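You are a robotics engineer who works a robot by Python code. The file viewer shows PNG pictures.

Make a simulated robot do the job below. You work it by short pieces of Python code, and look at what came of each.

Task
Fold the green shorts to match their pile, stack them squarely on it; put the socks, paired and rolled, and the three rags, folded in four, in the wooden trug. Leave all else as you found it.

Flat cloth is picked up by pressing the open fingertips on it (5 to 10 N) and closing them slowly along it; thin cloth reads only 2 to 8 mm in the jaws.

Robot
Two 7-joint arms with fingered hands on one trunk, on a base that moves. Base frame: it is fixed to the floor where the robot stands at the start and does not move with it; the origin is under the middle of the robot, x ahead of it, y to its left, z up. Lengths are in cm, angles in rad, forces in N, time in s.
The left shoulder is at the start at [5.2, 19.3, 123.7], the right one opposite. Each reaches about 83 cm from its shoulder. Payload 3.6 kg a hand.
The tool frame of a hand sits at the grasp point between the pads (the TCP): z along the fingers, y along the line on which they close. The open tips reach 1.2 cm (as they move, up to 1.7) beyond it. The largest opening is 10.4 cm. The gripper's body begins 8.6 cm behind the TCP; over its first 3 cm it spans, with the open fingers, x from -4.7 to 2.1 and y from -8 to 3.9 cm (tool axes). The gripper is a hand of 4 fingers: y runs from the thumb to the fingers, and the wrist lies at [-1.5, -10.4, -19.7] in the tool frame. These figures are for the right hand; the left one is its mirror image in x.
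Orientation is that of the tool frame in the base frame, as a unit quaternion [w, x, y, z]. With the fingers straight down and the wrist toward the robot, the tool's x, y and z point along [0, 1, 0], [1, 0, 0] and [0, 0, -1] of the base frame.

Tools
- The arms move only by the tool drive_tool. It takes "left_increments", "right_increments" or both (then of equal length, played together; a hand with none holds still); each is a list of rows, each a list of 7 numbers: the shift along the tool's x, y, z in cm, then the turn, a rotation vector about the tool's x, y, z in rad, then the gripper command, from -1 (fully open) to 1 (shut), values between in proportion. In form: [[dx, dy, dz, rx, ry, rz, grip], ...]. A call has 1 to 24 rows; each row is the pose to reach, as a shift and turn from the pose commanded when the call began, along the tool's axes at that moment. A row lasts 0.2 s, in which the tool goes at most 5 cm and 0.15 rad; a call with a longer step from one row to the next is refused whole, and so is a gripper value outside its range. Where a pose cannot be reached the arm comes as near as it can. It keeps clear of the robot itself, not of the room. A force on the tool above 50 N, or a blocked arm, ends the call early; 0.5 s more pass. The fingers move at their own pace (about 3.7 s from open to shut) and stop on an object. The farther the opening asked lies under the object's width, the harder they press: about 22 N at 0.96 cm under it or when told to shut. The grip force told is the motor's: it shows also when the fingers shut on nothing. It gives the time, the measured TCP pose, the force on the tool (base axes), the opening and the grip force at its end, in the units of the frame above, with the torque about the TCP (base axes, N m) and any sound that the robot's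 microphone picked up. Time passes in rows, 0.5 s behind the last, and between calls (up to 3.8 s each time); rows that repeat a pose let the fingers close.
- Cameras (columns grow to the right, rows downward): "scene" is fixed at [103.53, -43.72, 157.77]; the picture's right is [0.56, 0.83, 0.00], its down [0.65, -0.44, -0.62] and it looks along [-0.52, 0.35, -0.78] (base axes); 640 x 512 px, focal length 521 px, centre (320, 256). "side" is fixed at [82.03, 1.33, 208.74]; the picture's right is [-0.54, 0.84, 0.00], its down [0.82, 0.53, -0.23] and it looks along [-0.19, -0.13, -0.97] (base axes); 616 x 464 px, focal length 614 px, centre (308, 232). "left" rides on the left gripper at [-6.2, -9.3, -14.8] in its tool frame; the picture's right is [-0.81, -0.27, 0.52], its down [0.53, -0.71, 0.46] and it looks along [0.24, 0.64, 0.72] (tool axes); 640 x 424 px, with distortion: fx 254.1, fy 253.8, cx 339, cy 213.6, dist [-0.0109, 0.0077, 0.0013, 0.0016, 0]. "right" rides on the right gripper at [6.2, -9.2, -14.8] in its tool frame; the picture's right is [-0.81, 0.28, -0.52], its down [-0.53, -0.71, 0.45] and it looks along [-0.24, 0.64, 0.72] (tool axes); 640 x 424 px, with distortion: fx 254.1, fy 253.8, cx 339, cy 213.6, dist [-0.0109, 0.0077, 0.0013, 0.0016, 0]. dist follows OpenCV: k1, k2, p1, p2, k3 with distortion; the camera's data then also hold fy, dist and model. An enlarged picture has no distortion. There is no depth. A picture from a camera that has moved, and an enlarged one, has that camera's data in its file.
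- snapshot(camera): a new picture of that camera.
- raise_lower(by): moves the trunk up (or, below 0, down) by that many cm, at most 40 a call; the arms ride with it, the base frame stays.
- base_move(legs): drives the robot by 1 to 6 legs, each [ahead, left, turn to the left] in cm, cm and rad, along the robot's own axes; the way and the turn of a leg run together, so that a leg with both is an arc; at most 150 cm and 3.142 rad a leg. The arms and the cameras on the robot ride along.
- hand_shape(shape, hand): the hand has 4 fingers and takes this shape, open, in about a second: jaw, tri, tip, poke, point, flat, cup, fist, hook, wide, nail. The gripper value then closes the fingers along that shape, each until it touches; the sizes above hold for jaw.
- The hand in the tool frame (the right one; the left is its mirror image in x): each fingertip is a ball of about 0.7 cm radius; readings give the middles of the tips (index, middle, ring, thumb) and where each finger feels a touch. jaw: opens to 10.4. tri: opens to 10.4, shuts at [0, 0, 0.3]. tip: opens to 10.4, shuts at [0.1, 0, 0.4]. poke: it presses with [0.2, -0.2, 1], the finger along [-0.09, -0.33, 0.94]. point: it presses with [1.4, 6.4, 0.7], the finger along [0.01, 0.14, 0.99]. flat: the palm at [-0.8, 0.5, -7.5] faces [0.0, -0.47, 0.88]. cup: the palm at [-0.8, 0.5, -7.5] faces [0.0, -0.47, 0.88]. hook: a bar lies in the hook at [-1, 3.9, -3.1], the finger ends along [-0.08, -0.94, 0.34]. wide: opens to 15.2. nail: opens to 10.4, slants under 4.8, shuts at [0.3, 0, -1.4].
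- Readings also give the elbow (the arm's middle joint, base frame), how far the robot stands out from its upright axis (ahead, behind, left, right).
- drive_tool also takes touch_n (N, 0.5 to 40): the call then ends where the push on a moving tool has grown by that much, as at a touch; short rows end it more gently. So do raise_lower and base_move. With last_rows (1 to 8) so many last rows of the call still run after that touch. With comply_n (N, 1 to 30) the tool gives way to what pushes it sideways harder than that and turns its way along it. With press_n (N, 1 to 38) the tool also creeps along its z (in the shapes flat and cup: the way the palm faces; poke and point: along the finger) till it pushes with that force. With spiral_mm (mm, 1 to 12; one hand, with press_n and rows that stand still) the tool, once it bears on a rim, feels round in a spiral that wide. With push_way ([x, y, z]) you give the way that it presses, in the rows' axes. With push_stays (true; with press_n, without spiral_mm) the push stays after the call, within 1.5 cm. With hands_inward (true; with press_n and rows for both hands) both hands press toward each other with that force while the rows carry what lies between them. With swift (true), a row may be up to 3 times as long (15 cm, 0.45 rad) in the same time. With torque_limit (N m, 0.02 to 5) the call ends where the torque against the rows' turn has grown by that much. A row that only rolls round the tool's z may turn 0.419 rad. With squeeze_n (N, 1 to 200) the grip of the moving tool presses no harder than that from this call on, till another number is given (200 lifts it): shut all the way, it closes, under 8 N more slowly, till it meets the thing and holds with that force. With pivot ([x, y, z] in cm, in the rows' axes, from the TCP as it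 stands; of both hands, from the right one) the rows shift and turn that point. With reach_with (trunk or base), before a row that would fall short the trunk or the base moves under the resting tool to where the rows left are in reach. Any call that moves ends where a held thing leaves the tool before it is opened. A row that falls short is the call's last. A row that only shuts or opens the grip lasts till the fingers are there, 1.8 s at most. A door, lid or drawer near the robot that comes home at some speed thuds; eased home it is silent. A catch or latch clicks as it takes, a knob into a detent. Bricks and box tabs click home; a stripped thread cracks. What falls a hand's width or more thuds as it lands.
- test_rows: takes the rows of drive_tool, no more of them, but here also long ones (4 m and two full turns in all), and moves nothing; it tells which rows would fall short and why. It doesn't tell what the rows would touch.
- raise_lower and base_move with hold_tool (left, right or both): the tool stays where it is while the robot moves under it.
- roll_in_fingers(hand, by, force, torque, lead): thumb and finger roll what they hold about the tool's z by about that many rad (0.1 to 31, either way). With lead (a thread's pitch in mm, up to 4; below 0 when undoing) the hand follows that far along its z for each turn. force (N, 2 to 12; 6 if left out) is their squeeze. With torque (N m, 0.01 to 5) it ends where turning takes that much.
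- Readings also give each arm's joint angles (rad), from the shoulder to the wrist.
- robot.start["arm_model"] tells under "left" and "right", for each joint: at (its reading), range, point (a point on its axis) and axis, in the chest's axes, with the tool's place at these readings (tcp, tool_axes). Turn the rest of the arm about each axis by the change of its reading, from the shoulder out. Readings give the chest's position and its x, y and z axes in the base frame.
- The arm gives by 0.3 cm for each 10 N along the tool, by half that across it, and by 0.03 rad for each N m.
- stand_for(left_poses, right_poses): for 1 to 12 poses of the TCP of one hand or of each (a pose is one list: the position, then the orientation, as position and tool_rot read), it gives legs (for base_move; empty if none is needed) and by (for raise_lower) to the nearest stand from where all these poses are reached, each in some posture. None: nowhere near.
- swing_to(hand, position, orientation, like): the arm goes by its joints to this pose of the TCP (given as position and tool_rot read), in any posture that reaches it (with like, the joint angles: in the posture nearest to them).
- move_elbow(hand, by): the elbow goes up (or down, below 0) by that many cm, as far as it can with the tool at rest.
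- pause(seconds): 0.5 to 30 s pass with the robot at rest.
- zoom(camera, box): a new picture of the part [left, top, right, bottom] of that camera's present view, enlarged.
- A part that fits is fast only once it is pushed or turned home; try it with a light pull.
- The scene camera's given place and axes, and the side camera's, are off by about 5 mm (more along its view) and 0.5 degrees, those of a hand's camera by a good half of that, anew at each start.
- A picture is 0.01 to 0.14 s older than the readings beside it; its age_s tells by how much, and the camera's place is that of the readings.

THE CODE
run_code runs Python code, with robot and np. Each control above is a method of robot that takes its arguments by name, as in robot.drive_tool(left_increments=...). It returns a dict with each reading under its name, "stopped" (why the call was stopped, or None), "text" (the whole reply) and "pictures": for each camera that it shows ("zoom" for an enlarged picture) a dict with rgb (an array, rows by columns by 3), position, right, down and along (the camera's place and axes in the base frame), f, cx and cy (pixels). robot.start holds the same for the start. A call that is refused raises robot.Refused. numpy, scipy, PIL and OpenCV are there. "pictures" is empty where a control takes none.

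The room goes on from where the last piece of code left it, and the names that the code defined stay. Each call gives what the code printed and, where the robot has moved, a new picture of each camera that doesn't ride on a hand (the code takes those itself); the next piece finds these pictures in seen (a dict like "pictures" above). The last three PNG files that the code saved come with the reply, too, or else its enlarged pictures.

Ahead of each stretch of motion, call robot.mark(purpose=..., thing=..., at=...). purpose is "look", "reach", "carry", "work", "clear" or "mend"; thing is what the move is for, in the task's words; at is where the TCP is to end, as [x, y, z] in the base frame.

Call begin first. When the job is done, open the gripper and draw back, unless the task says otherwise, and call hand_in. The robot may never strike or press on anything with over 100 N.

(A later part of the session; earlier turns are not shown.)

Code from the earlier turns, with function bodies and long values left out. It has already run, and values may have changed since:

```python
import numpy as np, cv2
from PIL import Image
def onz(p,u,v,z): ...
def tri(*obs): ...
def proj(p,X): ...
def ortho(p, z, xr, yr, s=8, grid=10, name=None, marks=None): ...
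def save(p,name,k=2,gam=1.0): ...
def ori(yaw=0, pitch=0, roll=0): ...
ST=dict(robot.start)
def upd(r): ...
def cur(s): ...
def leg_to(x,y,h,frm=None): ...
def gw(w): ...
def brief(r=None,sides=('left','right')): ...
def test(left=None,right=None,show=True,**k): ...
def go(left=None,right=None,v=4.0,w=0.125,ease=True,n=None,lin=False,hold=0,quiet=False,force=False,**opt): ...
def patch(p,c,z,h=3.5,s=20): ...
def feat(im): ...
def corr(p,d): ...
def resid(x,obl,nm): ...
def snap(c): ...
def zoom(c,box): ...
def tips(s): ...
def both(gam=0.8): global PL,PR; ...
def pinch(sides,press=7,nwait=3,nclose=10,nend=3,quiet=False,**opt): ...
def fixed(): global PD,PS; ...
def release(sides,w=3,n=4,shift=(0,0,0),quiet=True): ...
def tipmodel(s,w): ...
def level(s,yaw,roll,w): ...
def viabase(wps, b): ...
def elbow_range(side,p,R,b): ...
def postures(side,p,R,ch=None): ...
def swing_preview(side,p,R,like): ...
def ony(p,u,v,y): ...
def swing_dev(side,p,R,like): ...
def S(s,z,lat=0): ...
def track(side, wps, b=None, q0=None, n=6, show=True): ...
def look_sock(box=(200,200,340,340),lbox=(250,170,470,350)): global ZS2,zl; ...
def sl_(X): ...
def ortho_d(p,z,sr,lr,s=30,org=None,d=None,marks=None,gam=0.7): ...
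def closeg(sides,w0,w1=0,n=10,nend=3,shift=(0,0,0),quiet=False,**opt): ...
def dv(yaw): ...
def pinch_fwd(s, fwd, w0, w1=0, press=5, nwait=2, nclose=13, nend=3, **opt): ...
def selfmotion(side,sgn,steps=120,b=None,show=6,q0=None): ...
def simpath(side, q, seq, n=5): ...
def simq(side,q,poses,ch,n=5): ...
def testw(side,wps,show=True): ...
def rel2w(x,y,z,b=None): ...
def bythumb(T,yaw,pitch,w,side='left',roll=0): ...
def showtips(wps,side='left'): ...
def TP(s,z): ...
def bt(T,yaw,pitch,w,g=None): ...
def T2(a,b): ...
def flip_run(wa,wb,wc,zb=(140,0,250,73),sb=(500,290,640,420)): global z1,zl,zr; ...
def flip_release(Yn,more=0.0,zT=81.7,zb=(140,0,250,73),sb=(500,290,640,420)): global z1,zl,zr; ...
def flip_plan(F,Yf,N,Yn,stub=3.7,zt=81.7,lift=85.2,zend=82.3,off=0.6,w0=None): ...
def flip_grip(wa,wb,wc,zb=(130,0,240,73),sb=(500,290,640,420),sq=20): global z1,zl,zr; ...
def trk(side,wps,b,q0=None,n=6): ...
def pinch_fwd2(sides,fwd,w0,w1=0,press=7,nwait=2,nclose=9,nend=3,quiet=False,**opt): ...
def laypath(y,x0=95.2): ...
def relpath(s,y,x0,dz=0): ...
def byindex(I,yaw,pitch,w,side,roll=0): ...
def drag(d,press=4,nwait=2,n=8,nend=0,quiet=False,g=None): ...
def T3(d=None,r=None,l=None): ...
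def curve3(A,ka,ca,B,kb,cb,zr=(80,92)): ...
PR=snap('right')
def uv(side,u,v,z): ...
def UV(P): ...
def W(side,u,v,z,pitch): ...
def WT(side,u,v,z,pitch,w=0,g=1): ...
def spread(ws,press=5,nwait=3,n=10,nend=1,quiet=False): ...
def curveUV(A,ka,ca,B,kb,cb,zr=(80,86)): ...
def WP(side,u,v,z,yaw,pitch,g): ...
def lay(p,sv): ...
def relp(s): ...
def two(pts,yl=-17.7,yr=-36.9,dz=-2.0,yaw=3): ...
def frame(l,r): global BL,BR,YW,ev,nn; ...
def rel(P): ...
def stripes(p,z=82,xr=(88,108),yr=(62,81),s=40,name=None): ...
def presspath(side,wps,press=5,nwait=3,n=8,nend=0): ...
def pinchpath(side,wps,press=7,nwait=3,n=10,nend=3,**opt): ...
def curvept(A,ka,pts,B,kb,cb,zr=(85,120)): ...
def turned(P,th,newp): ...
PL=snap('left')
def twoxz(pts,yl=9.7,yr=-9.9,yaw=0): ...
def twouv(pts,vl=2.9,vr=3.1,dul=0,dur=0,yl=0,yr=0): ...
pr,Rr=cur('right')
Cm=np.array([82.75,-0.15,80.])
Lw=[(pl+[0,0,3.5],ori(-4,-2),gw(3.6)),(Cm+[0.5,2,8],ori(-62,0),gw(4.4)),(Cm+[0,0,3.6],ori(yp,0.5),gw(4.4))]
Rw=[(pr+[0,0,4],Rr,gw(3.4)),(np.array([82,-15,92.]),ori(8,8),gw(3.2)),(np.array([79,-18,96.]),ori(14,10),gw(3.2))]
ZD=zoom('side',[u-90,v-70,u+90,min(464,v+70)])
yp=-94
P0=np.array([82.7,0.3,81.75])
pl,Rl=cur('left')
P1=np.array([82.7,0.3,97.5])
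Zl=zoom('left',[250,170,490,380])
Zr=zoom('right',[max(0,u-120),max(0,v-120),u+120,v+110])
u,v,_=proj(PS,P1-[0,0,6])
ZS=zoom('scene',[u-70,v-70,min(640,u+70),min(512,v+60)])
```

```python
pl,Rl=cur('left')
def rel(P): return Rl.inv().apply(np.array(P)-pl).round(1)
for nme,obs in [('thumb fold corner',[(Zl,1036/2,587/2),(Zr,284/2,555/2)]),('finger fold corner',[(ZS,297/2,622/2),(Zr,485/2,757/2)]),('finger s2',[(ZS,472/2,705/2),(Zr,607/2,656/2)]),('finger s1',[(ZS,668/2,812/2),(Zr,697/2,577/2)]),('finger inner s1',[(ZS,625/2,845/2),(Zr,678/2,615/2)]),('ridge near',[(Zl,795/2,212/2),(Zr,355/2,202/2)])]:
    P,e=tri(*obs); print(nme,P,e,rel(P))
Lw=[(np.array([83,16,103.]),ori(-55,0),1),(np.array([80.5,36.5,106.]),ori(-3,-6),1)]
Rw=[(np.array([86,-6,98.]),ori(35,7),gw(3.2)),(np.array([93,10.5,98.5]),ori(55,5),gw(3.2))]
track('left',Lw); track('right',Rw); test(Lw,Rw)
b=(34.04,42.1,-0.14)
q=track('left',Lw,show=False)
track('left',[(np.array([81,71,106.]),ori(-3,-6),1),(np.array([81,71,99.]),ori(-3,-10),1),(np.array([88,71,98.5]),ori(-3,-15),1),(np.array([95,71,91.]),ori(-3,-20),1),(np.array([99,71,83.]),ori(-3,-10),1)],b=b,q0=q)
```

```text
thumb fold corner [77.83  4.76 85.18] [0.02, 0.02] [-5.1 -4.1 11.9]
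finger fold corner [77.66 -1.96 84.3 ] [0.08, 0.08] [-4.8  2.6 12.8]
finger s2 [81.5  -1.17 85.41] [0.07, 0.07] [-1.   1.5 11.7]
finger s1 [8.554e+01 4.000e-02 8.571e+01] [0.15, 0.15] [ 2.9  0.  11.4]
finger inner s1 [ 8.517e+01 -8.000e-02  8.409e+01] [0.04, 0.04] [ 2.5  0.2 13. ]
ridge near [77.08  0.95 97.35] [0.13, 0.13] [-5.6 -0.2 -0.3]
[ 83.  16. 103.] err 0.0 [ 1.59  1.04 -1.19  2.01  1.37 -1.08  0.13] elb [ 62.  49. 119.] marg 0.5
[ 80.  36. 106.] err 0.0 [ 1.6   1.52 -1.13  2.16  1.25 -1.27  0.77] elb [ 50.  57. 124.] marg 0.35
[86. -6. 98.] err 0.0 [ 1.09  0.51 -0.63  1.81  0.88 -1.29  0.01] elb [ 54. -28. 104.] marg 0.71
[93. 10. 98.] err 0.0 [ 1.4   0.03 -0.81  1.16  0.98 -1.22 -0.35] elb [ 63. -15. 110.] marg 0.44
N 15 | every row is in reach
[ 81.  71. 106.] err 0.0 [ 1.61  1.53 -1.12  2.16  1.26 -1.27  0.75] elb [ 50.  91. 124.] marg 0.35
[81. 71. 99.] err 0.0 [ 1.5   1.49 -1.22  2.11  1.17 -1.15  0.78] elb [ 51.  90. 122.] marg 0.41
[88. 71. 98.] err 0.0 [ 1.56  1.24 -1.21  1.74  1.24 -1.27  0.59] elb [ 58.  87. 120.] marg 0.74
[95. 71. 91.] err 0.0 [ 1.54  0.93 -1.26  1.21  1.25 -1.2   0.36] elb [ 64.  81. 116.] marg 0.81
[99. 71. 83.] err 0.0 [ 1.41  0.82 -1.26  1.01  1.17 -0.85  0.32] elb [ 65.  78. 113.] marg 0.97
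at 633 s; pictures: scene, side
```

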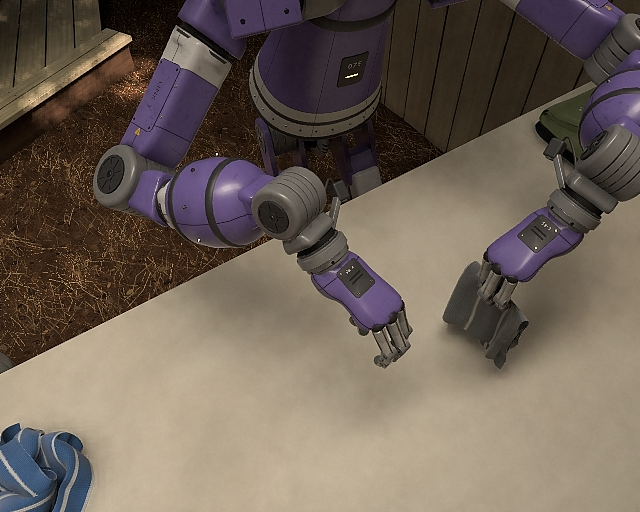

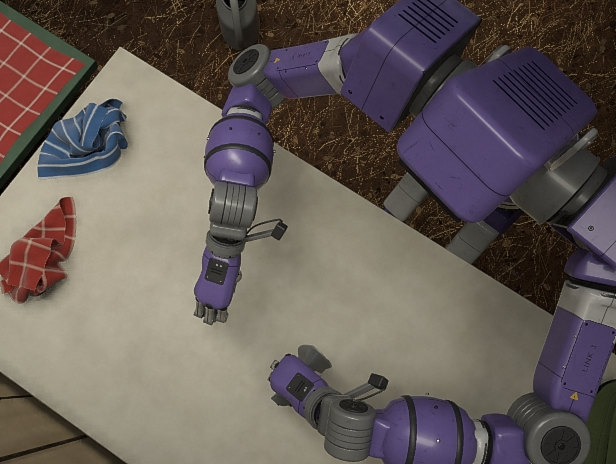

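```python
Lw=[(np.array([83,16,103.]),ori(-55,0),1),(np.array([80.5,37.0,106.]),ori(-2,-8),1)]
robot.mark(purpose='carry',thing='grey rag, folded in four',at=[98.5,70.5,83.2])
r=go(Lw,Rw,v=3.2,quiet=True)
r=upd(robot.base_move(legs=[leg_to(33.9,40.7,-0.148)])); brief(r)
both(0.6)
```

```text
>> stops so far: 1
left [ 81.19  68.8  106.07] z [-0.15  0.01 -0.99] y [ 0.99 -0.04 -0.15] F [0.2, 0.3, 0.2] w 0.56 ff 17.0 elb [51.2, 88.3, 123.5]
right [93.68 42.3  98.58] z [ 0.05  0.07 -1.  ] y [0.57 0.81 0.09] F [0.5, -0.2, -0.4] w 3.37 ff 0.0 elb [63.81, 17.3, 109.7]
t 640.0 base [33.98, 40.13, -0.15] chest [37.11, 39.67, 124.69] pitch 0.365 [-46.7, 6.9]
at 640 s; pictures: scene, side, a.png, b.png
```

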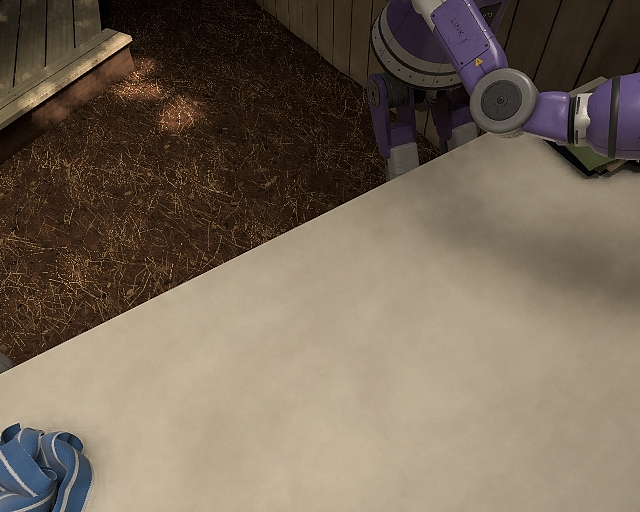

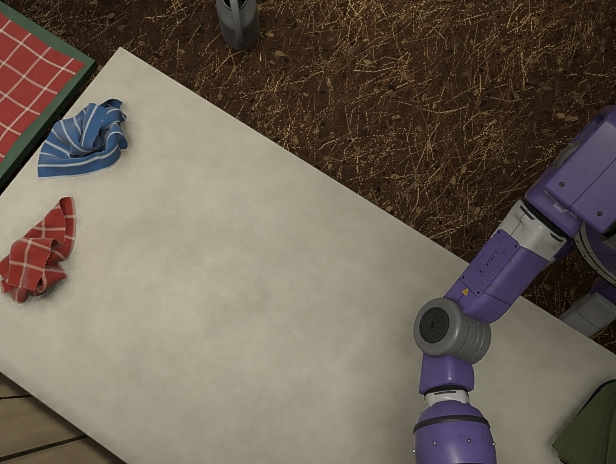

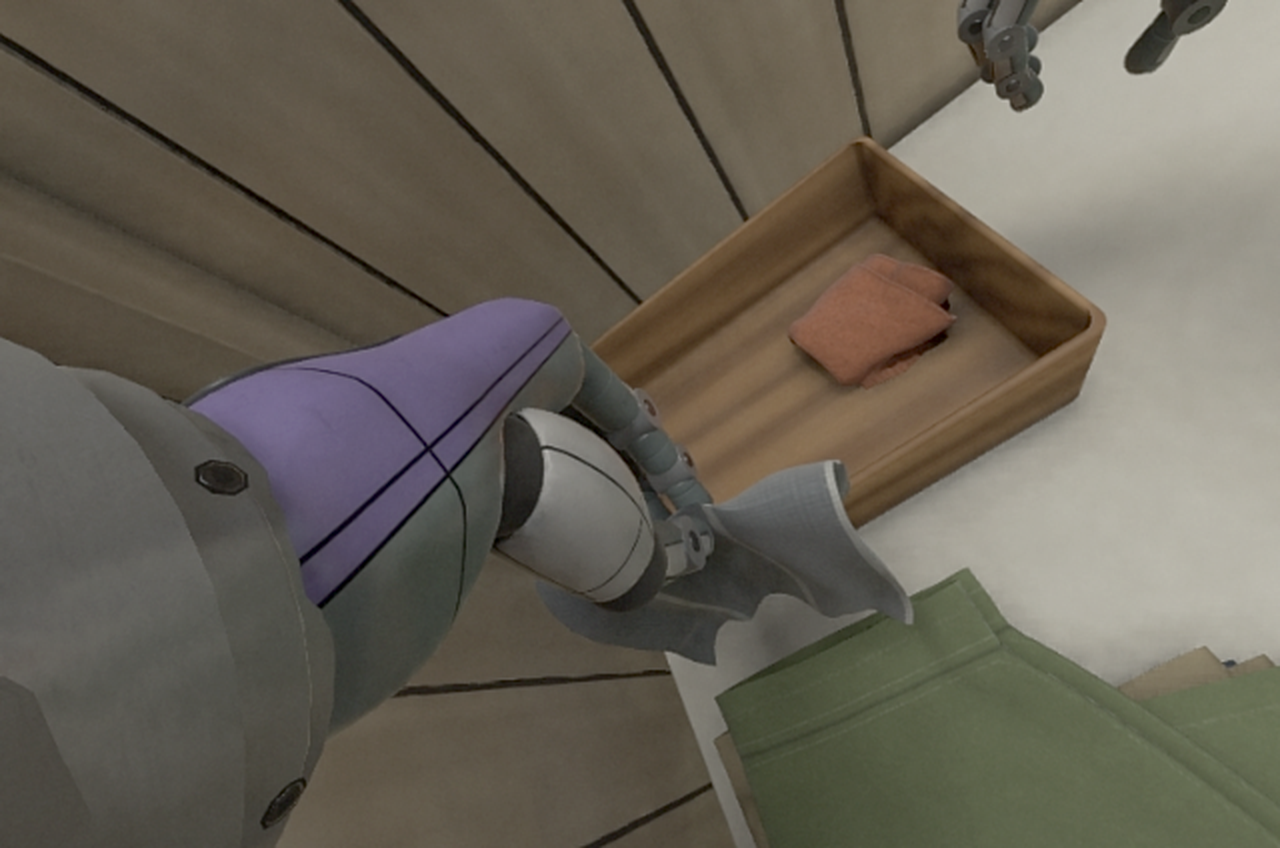

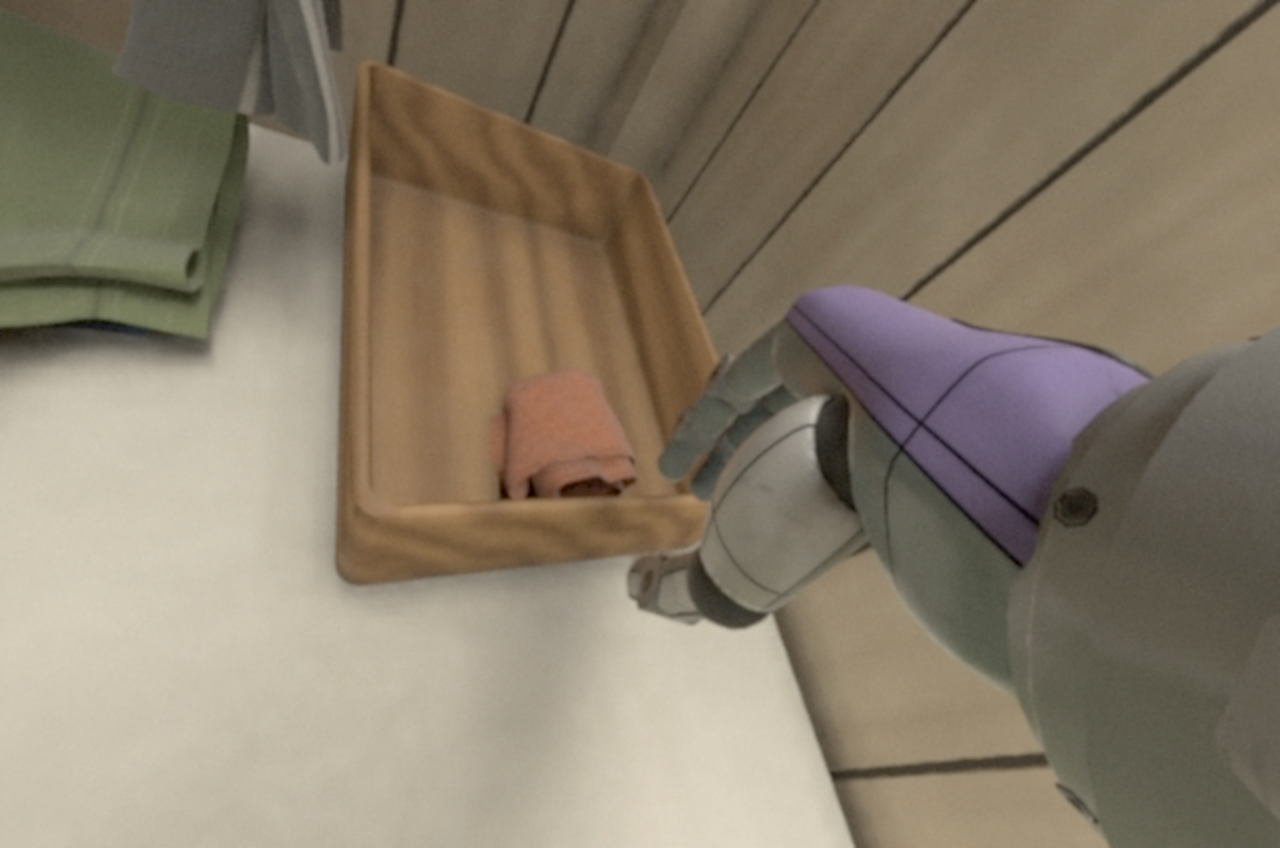

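```python
Y0=70.3
Lw=[(np.array([80.4,Y0-0.8,102.]),ori(0,-10),1),(np.array([82,Y0,99.4]),ori(3,-12),1),(np.array([87,Y0,98.5]),ori(5,-16),1),(np.array([91.3,Y0,95.7]),ori(5,-20),1),(np.array([93.5,Y0,91.3]),ori(5,-20),1),(np.array([94.3,Y0,87.5]),ori(5,-18),1)]
r=go(Lw,v=2.2,squeeze_n=11)
both(0.6); print(ST['left_fingertips'])
u,v,_=proj(PR,np.array([91,70,87.])); Zr=zoom('right',[u-70,v-65,u+70,v+45]); save(Zr,'b.png',2,0.55)
```

```text
>> left joints allow a turn about the tool's z of: [0.873, -1.396]
>> stops so far: 1
left [94.32 70.28 87.47] z [-0.31 -0.02 -0.95] y [ 0.95  0.08 -0.31] F [0.1, 0.9, 0.0] w 0.31 ff 11.0 elb [63.0, 79.5, 114.7]
t 645.3 base [33.97, 40.14, -0.15] chest [37.11, 39.65, 124.7] pitch 0.365 [-46.7, 6.9]
[[-0.58, 0.99, 0.42], [1.05, 0.82, 0.27], [2.8, 0.4, 0.07], [-0.07, -0.34, 0.1]]
at 645 s; pictures: scene, side, a.png, b.png
```

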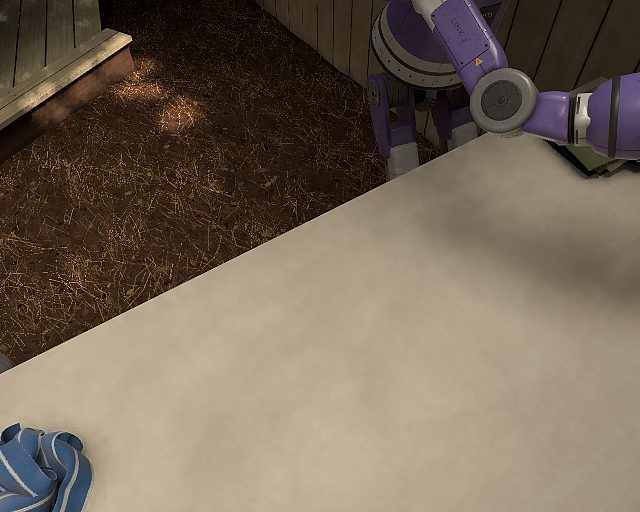

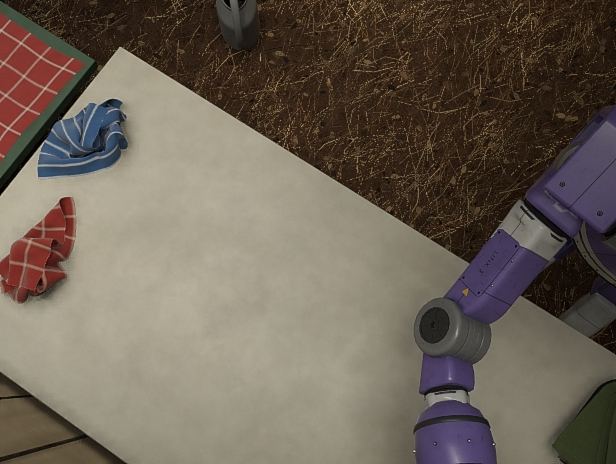

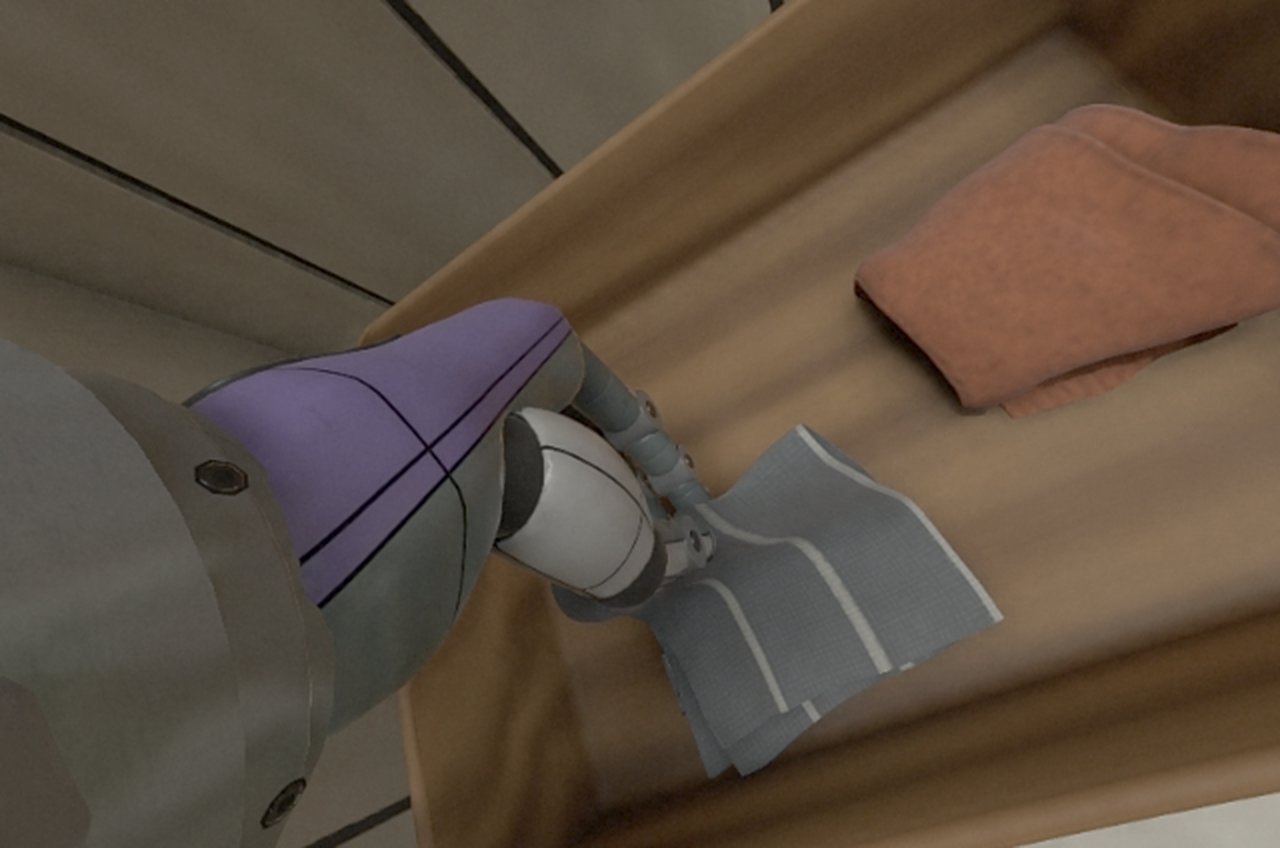

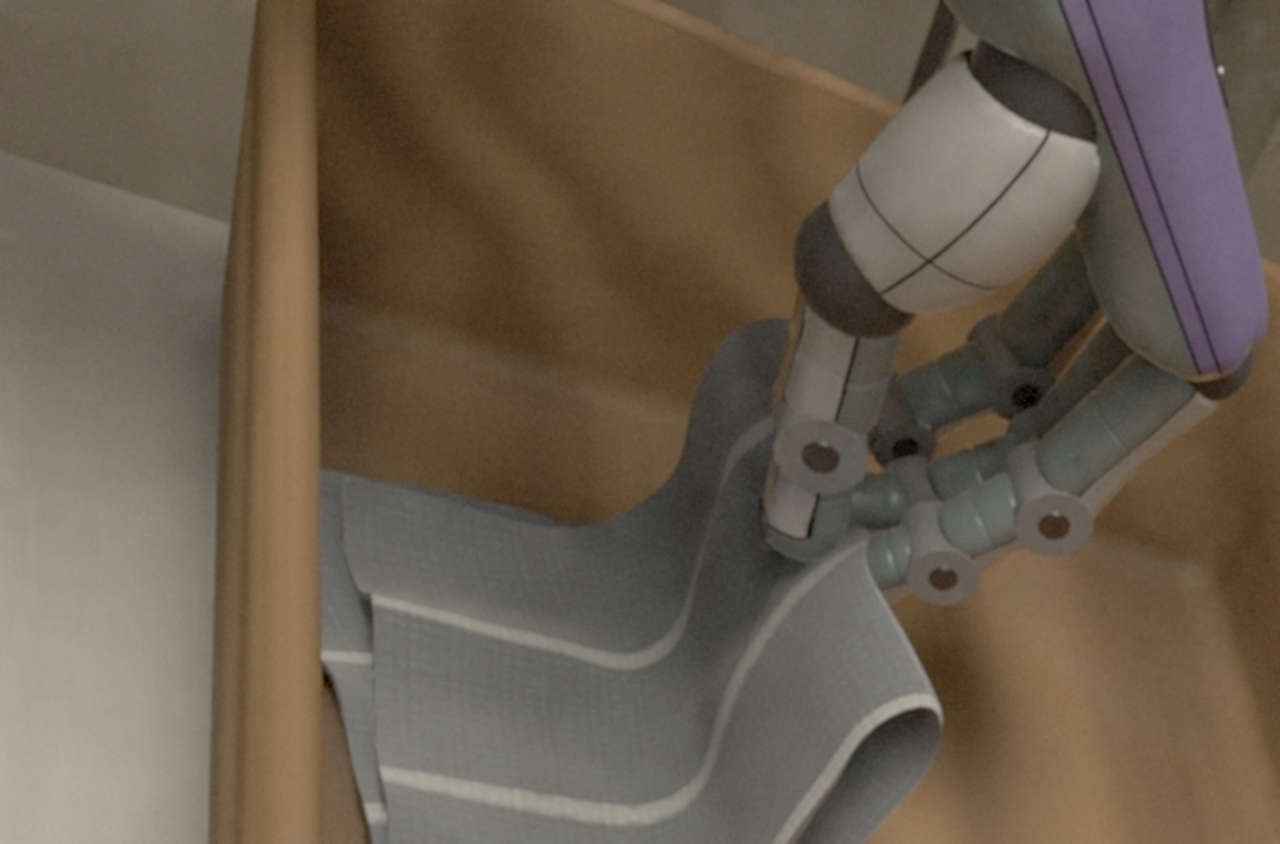

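```python
u,v,_=proj(PR,np.array([91,67,83.])); Zr=zoom('right',[u-55,v-45,u+55,v+35]); save(Zr,'c.png',1.6,0.55)
Lw=[(np.array([97,Y0,85.2]),ori(4,-13),1),(np.array([99.6,Y0,83.1]),ori(2,-8),1)]
r=go(Lw,v=1.5)
both(0.6)
u,v,_=proj(PR,np.array([93,68,82.])); Zr=zoom('right',[u-60,v-50,u+60,v+35]); save(Zr,'b.png',2,0.55)
```

```text
>> left joints allow a turn about the tool's z of: [0.524, -1.222]
>> stops so far: 1
left [99.61 70.34 83.21] z [-0.14 -0.01 -0.99] y [ 0.99  0.04 -0.14] F [0.2, 0.8, 0.2] w 0.31 ff 10.9 elb [64.6, 76.4, 112.2]
t 646.9 base [33.97, 40.14, -0.15] chest [37.11, 39.64, 124.7] pitch 0.365 [-46.7, 6.9]
at 647 s; pictures: scene, side, c.png, a.png, b.png
```

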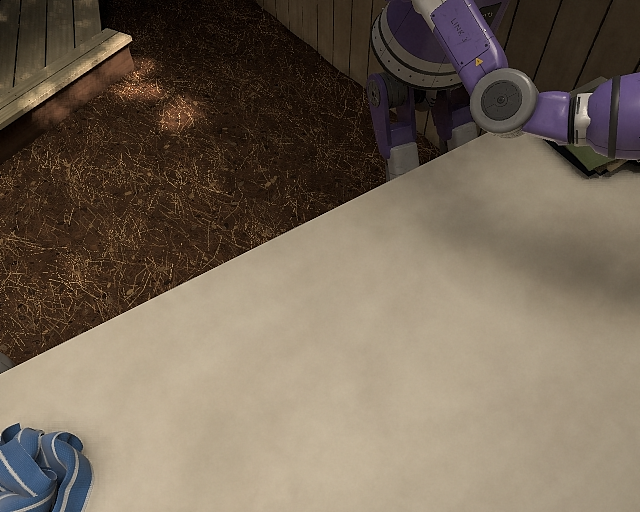

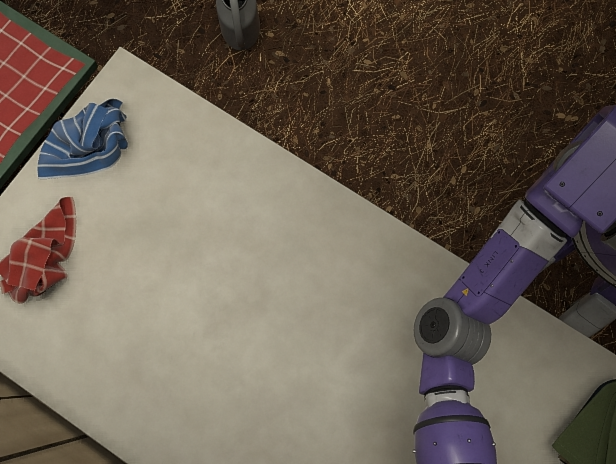

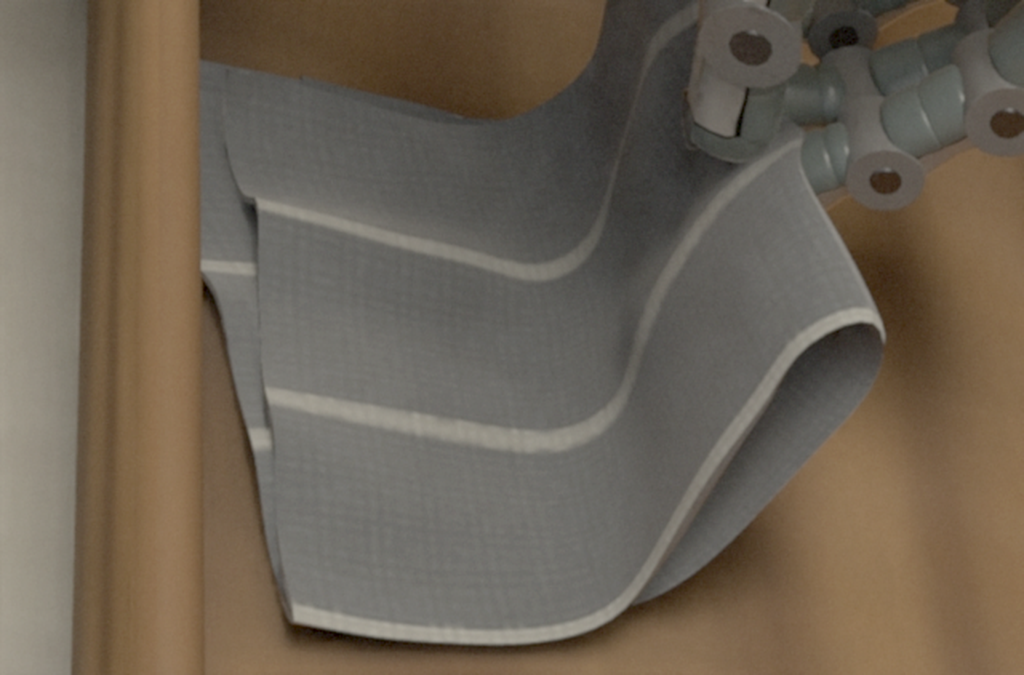

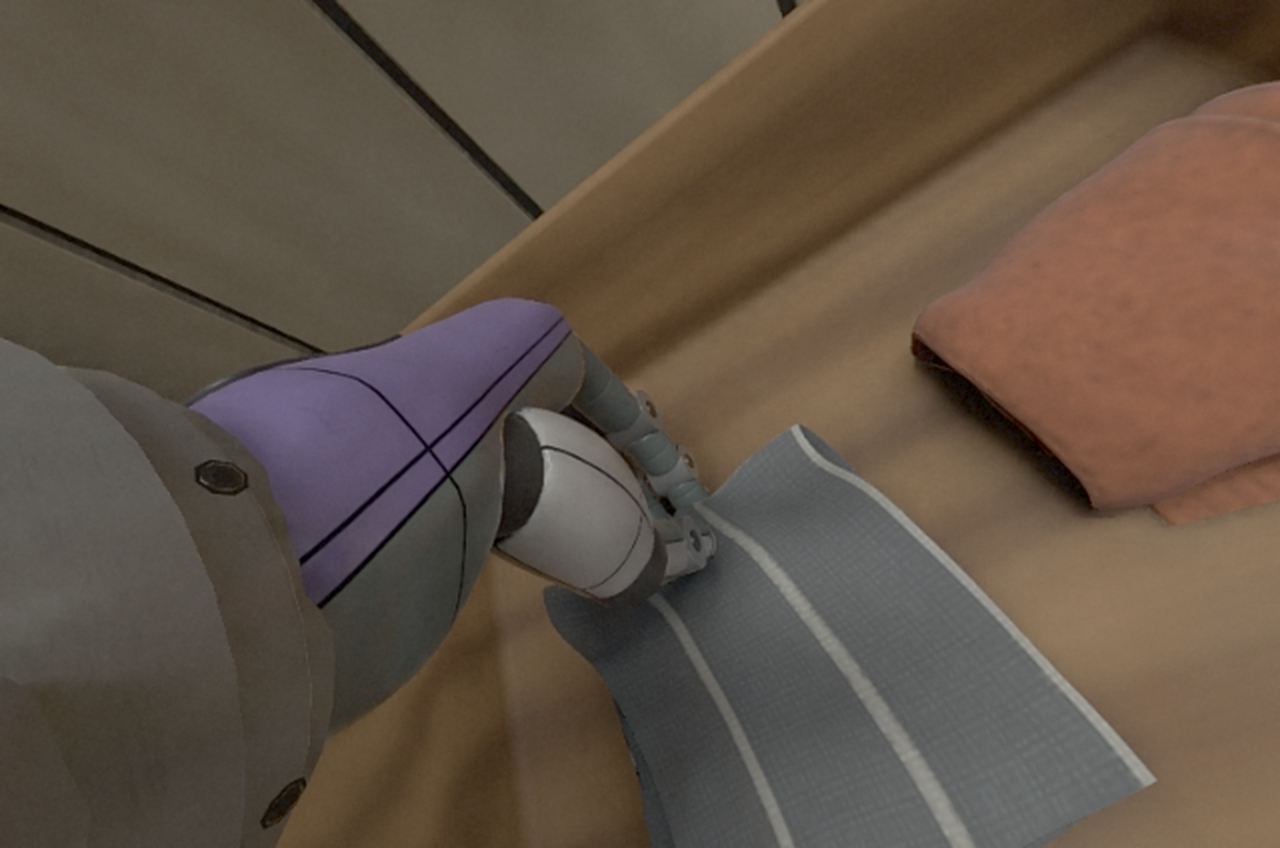

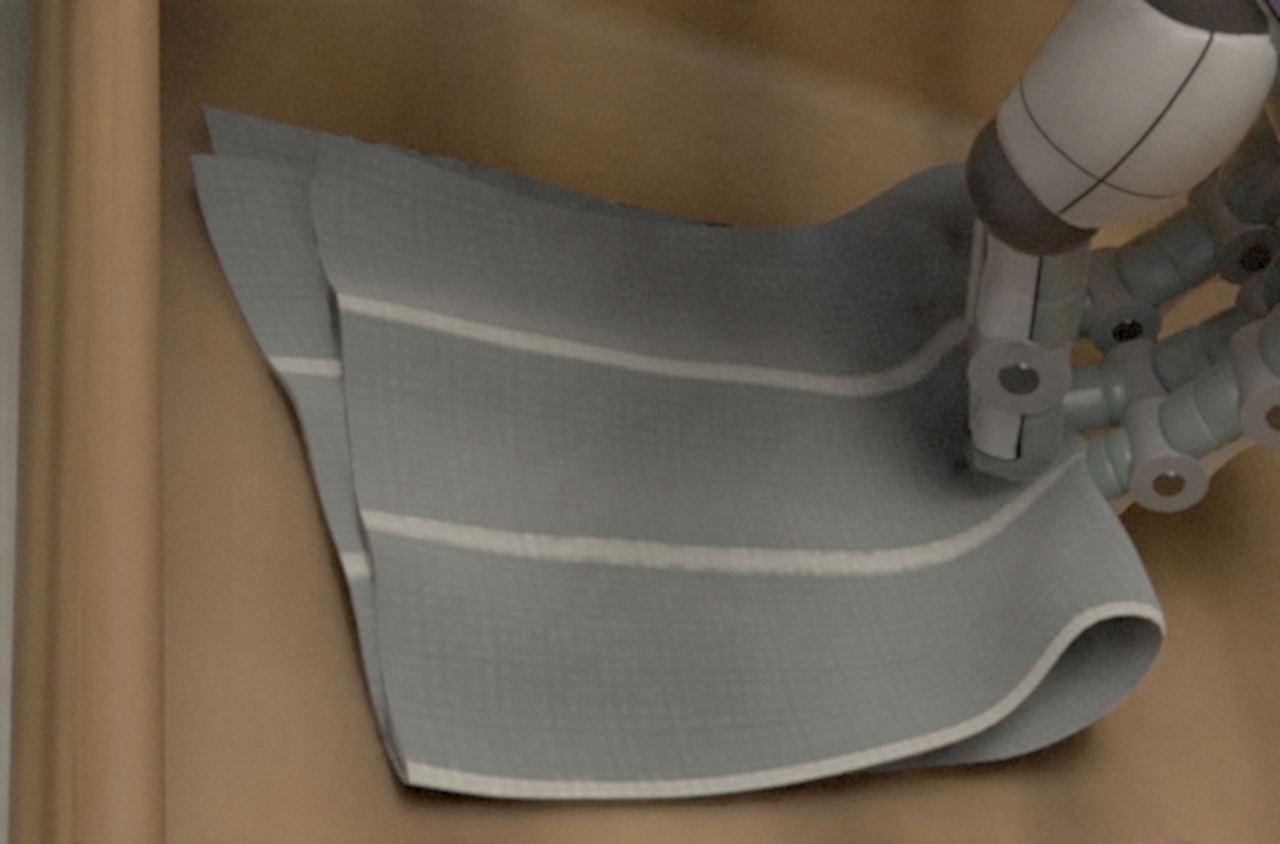

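```python
brief()
```

```text
left [99.61 70.34 83.21] z [-0.14 -0.01 -0.99] y [ 0.99  0.04 -0.14] F [0.2, 0.8, 0.2] w 0.31 ff 10.9 elb [64.6, 76.4, 112.2]
right [93.68 42.28 98.59] z [ 0.05  0.07 -1.  ] y [0.57 0.81 0.09] F [0.5, -0.2, -0.3] w 3.37 ff 0.1 elb [63.81, 17.3, 109.7]
t 646.9 base [33.97, 40.14, -0.15] chest [37.11, 39.64, 124.7] pitch 0.365 [-46.7, 6.9]
at 647 s; pictures: none, as the robot has not moved
```

```python
robot.mark(purpose='clear',thing='grey rag',at=[94,66,100])
release(['left'],w=2.8,n=4,shift=(0.3,0,0.2))
print(ST['left_grip_width'])
p,R=cur('left')
go(left=[(p+[0.4,0,3.0],ori(2,-6),gw(2.8)),(np.array([97.5,69.5,93]),ori(0,-3),gw(2.8)),(np.array([94,66,100.]),ori(-5,2),gw(2.8))],v=3.5)
both()
```

```text
2.88
>> left joints allow a turn about the tool's z of: [1.92, -2.618]
>> stops so far: 1
left [ 94.    66.06 100.04] z [ 0.03 -0.   -1.  ] y [ 1.   -0.09  0.03] F [0.5, 0.3, 0.0] w 2.9 ff 0.1 elb [58.7, 84.2, 118.6]
t 651.0 base [33.97, 40.14, -0.15] chest [37.11, 39.64, 124.69] pitch 0.365 [-46.7, 6.9]
at 651 s; pictures: scene, side, a.png, b.png
```

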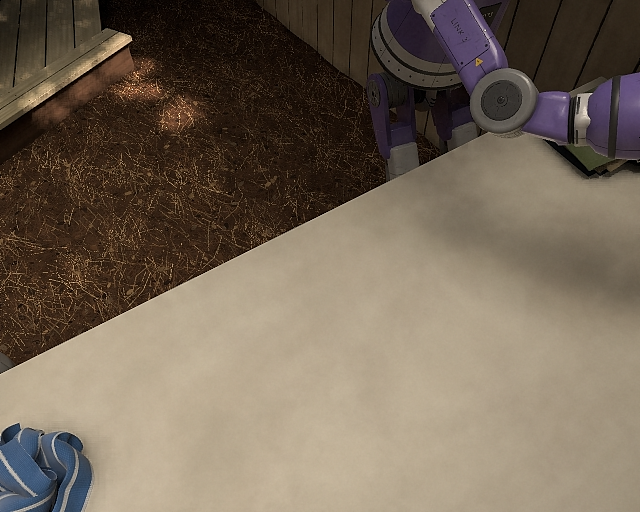

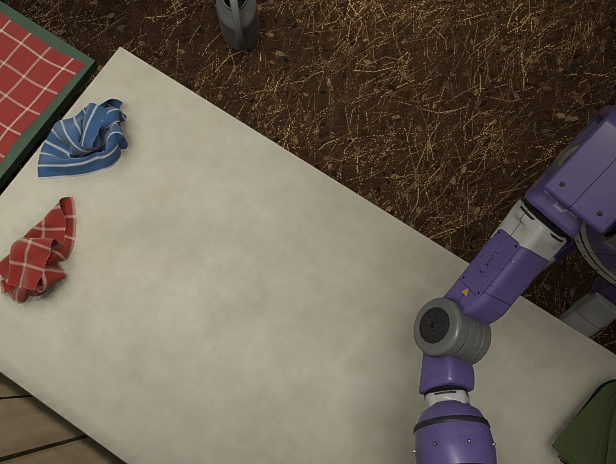

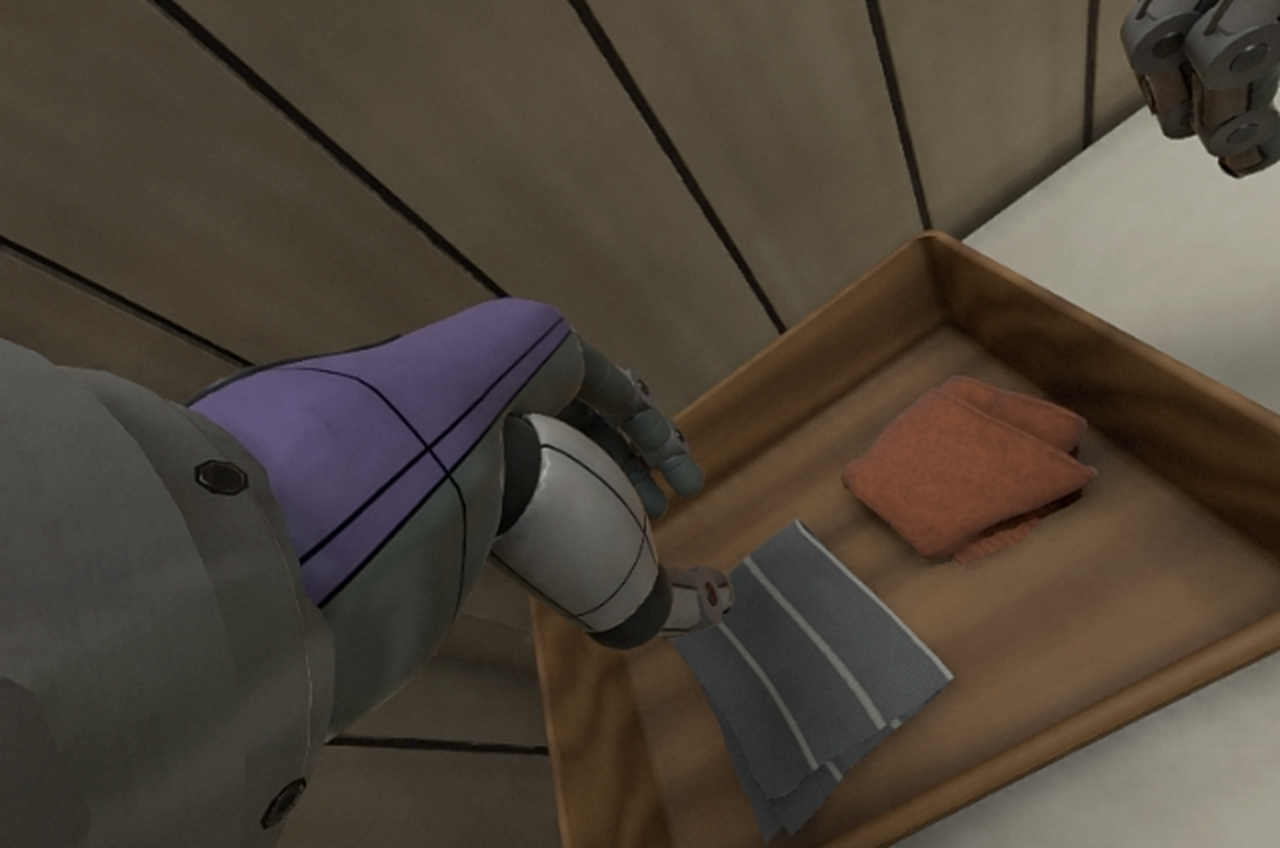

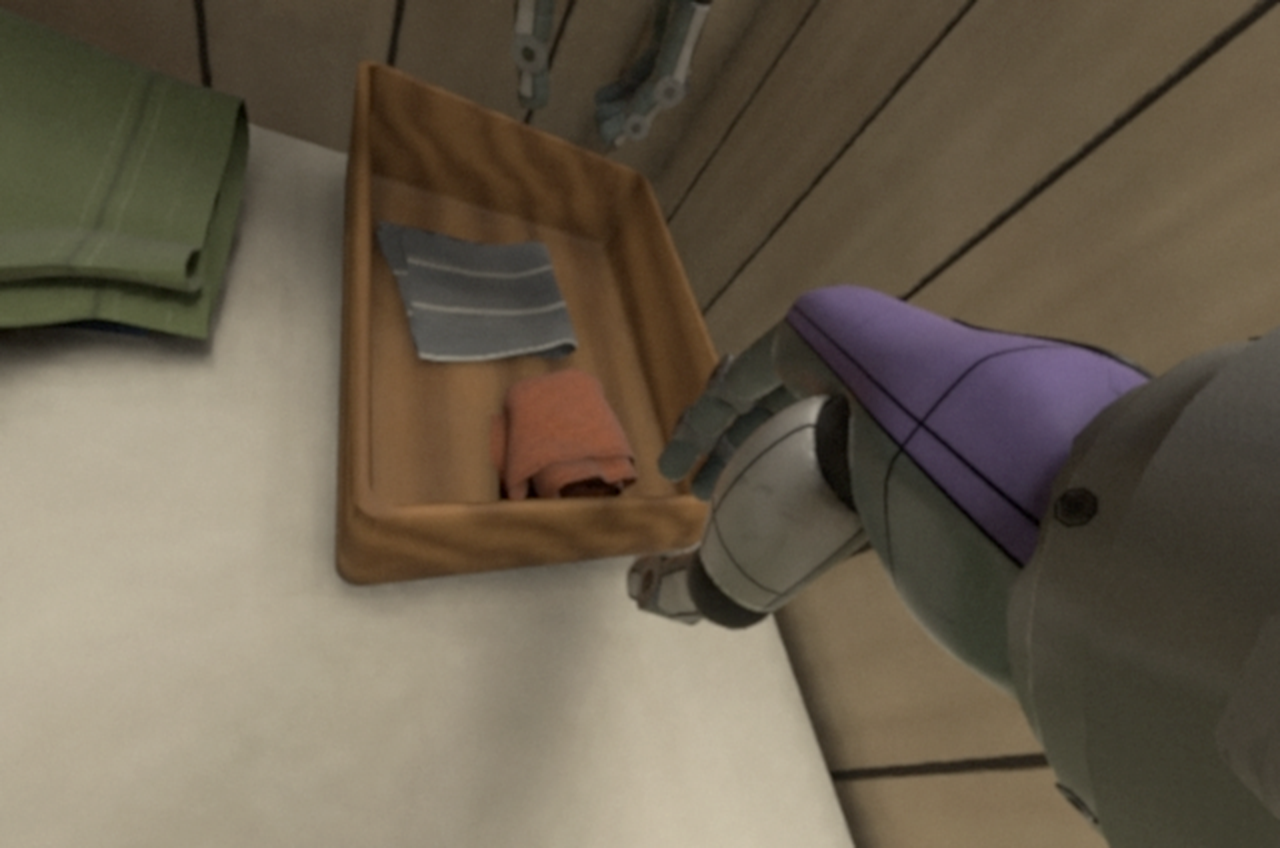

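```python
im=np.hstack([stripes(PL,81.8,(84,104),(60,81),s=30),stripes(PR,81.8,(84,104),(60,81),s=30)])
Image.fromarray(im).save('a.png')
ZR=zoom('side',[0,190,120,310]); ZB=zoom('side',[25,85,145,190])
save(ZR,'b.png',1.5,0.8); save(ZB,'c.png',1.5,0.8)
print(ZR['rgb'].shape,ZB['rgb'].shape)
```

```text
(464, 616, 3) (464, 616, 3)
at 651 s; pictures: a.png, b.png, c.png
```

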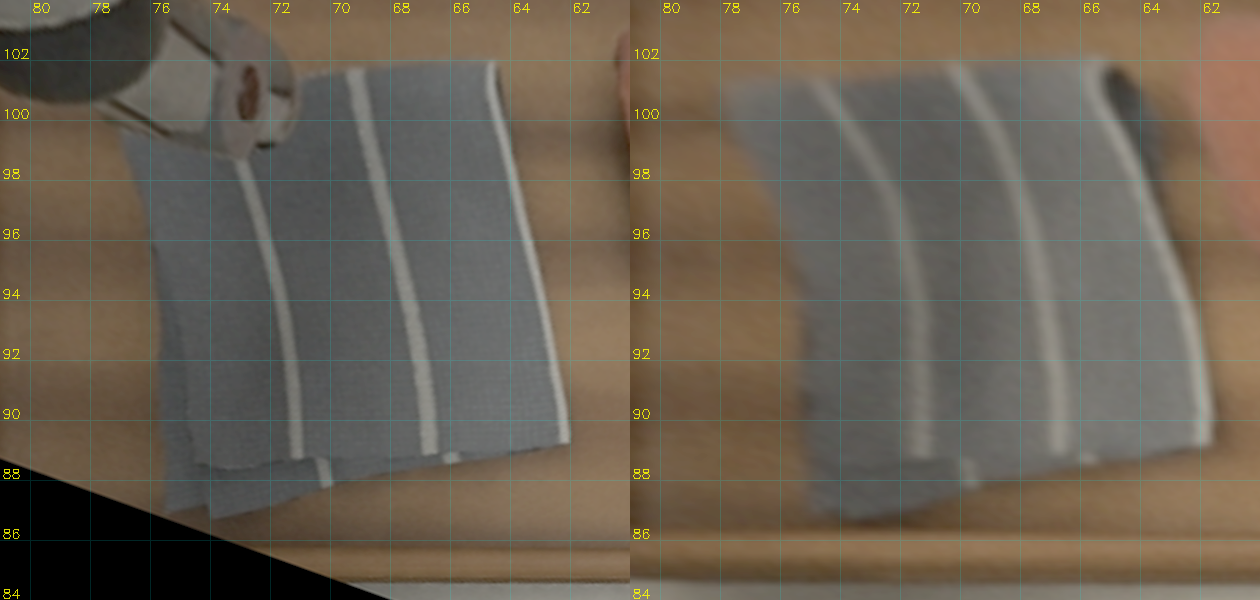

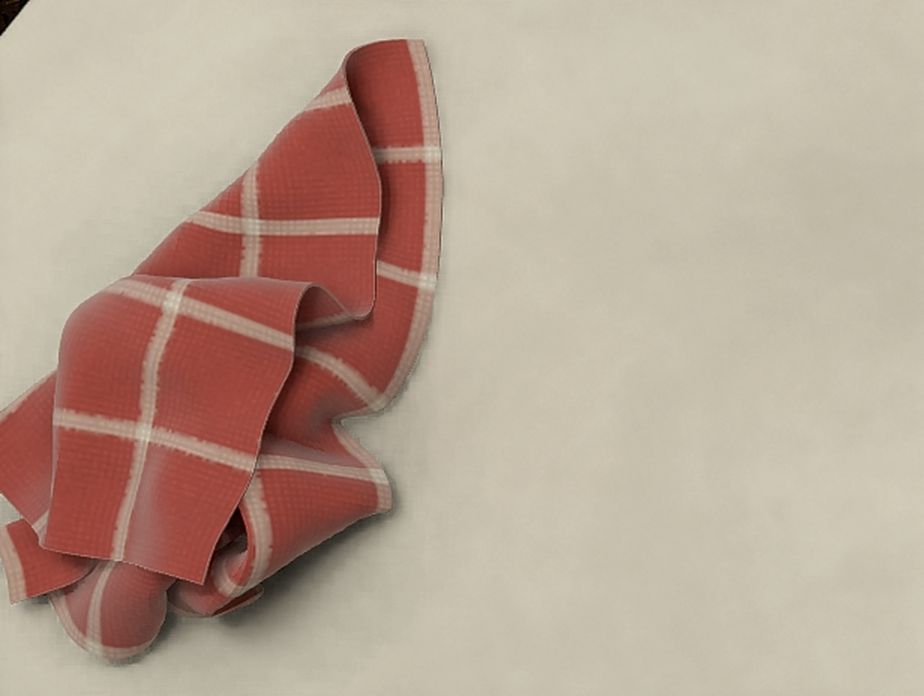

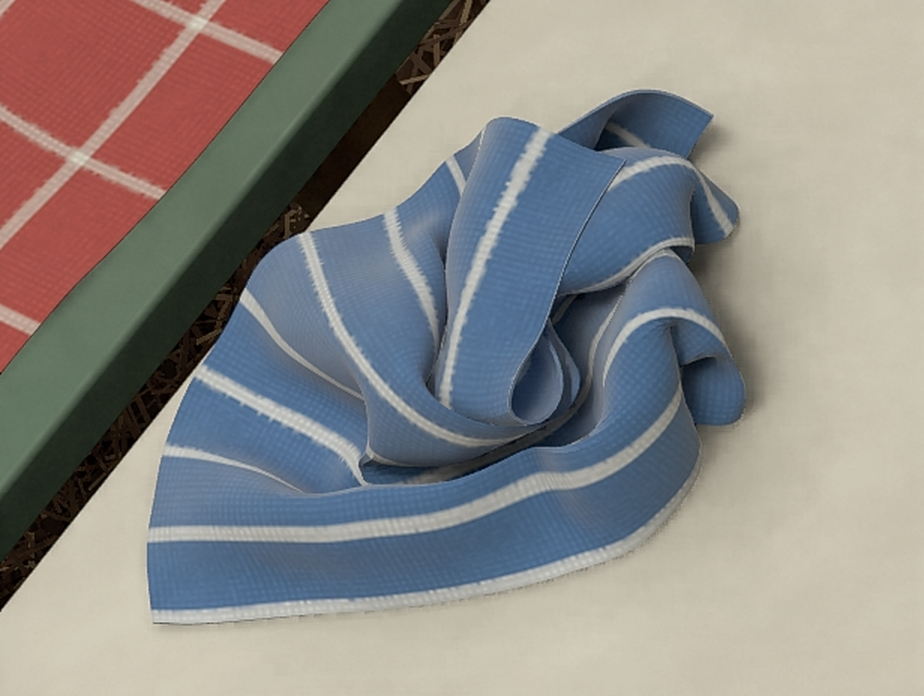

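```python
for u,v in [(152,624),(250,619),(350,611),(450,598),(550,578),(630,555),(147,540),(160,450)]:
    print((u,v),onz(ZB,u/1.5,v/1.5,80.3).round(2))
im=ortho(ZB,80.3,(54,84),(-80,-54),s=30,grid=2,name='a.png')
print(ST['right_joint angles'],ST['left_joint angles'])
```

```text
(152, 624) [ 79.08 -70.11  80.3 ]
(250, 619) [ 77.18 -67.52  80.3 ]
(350, 611) [ 75.16 -64.94  80.3 ]
(450, 598) [ 73.   -62.47  80.3 ]
(550, 578) [ 70.65 -60.13  80.3 ]
(630, 555) [ 68.57 -58.41  80.3 ]
(147, 540) [ 76.89 -72.08  80.3 ]
(160, 450) [ 74.18 -73.7   80.3 ]
[1.396, 0.031, -0.796, 1.161, 0.977, -1.22, -0.358] [1.445, 1.192, -1.098, 1.763, 0.991, -1.059, 0.686]
at 651 s; pictures: a.png
```

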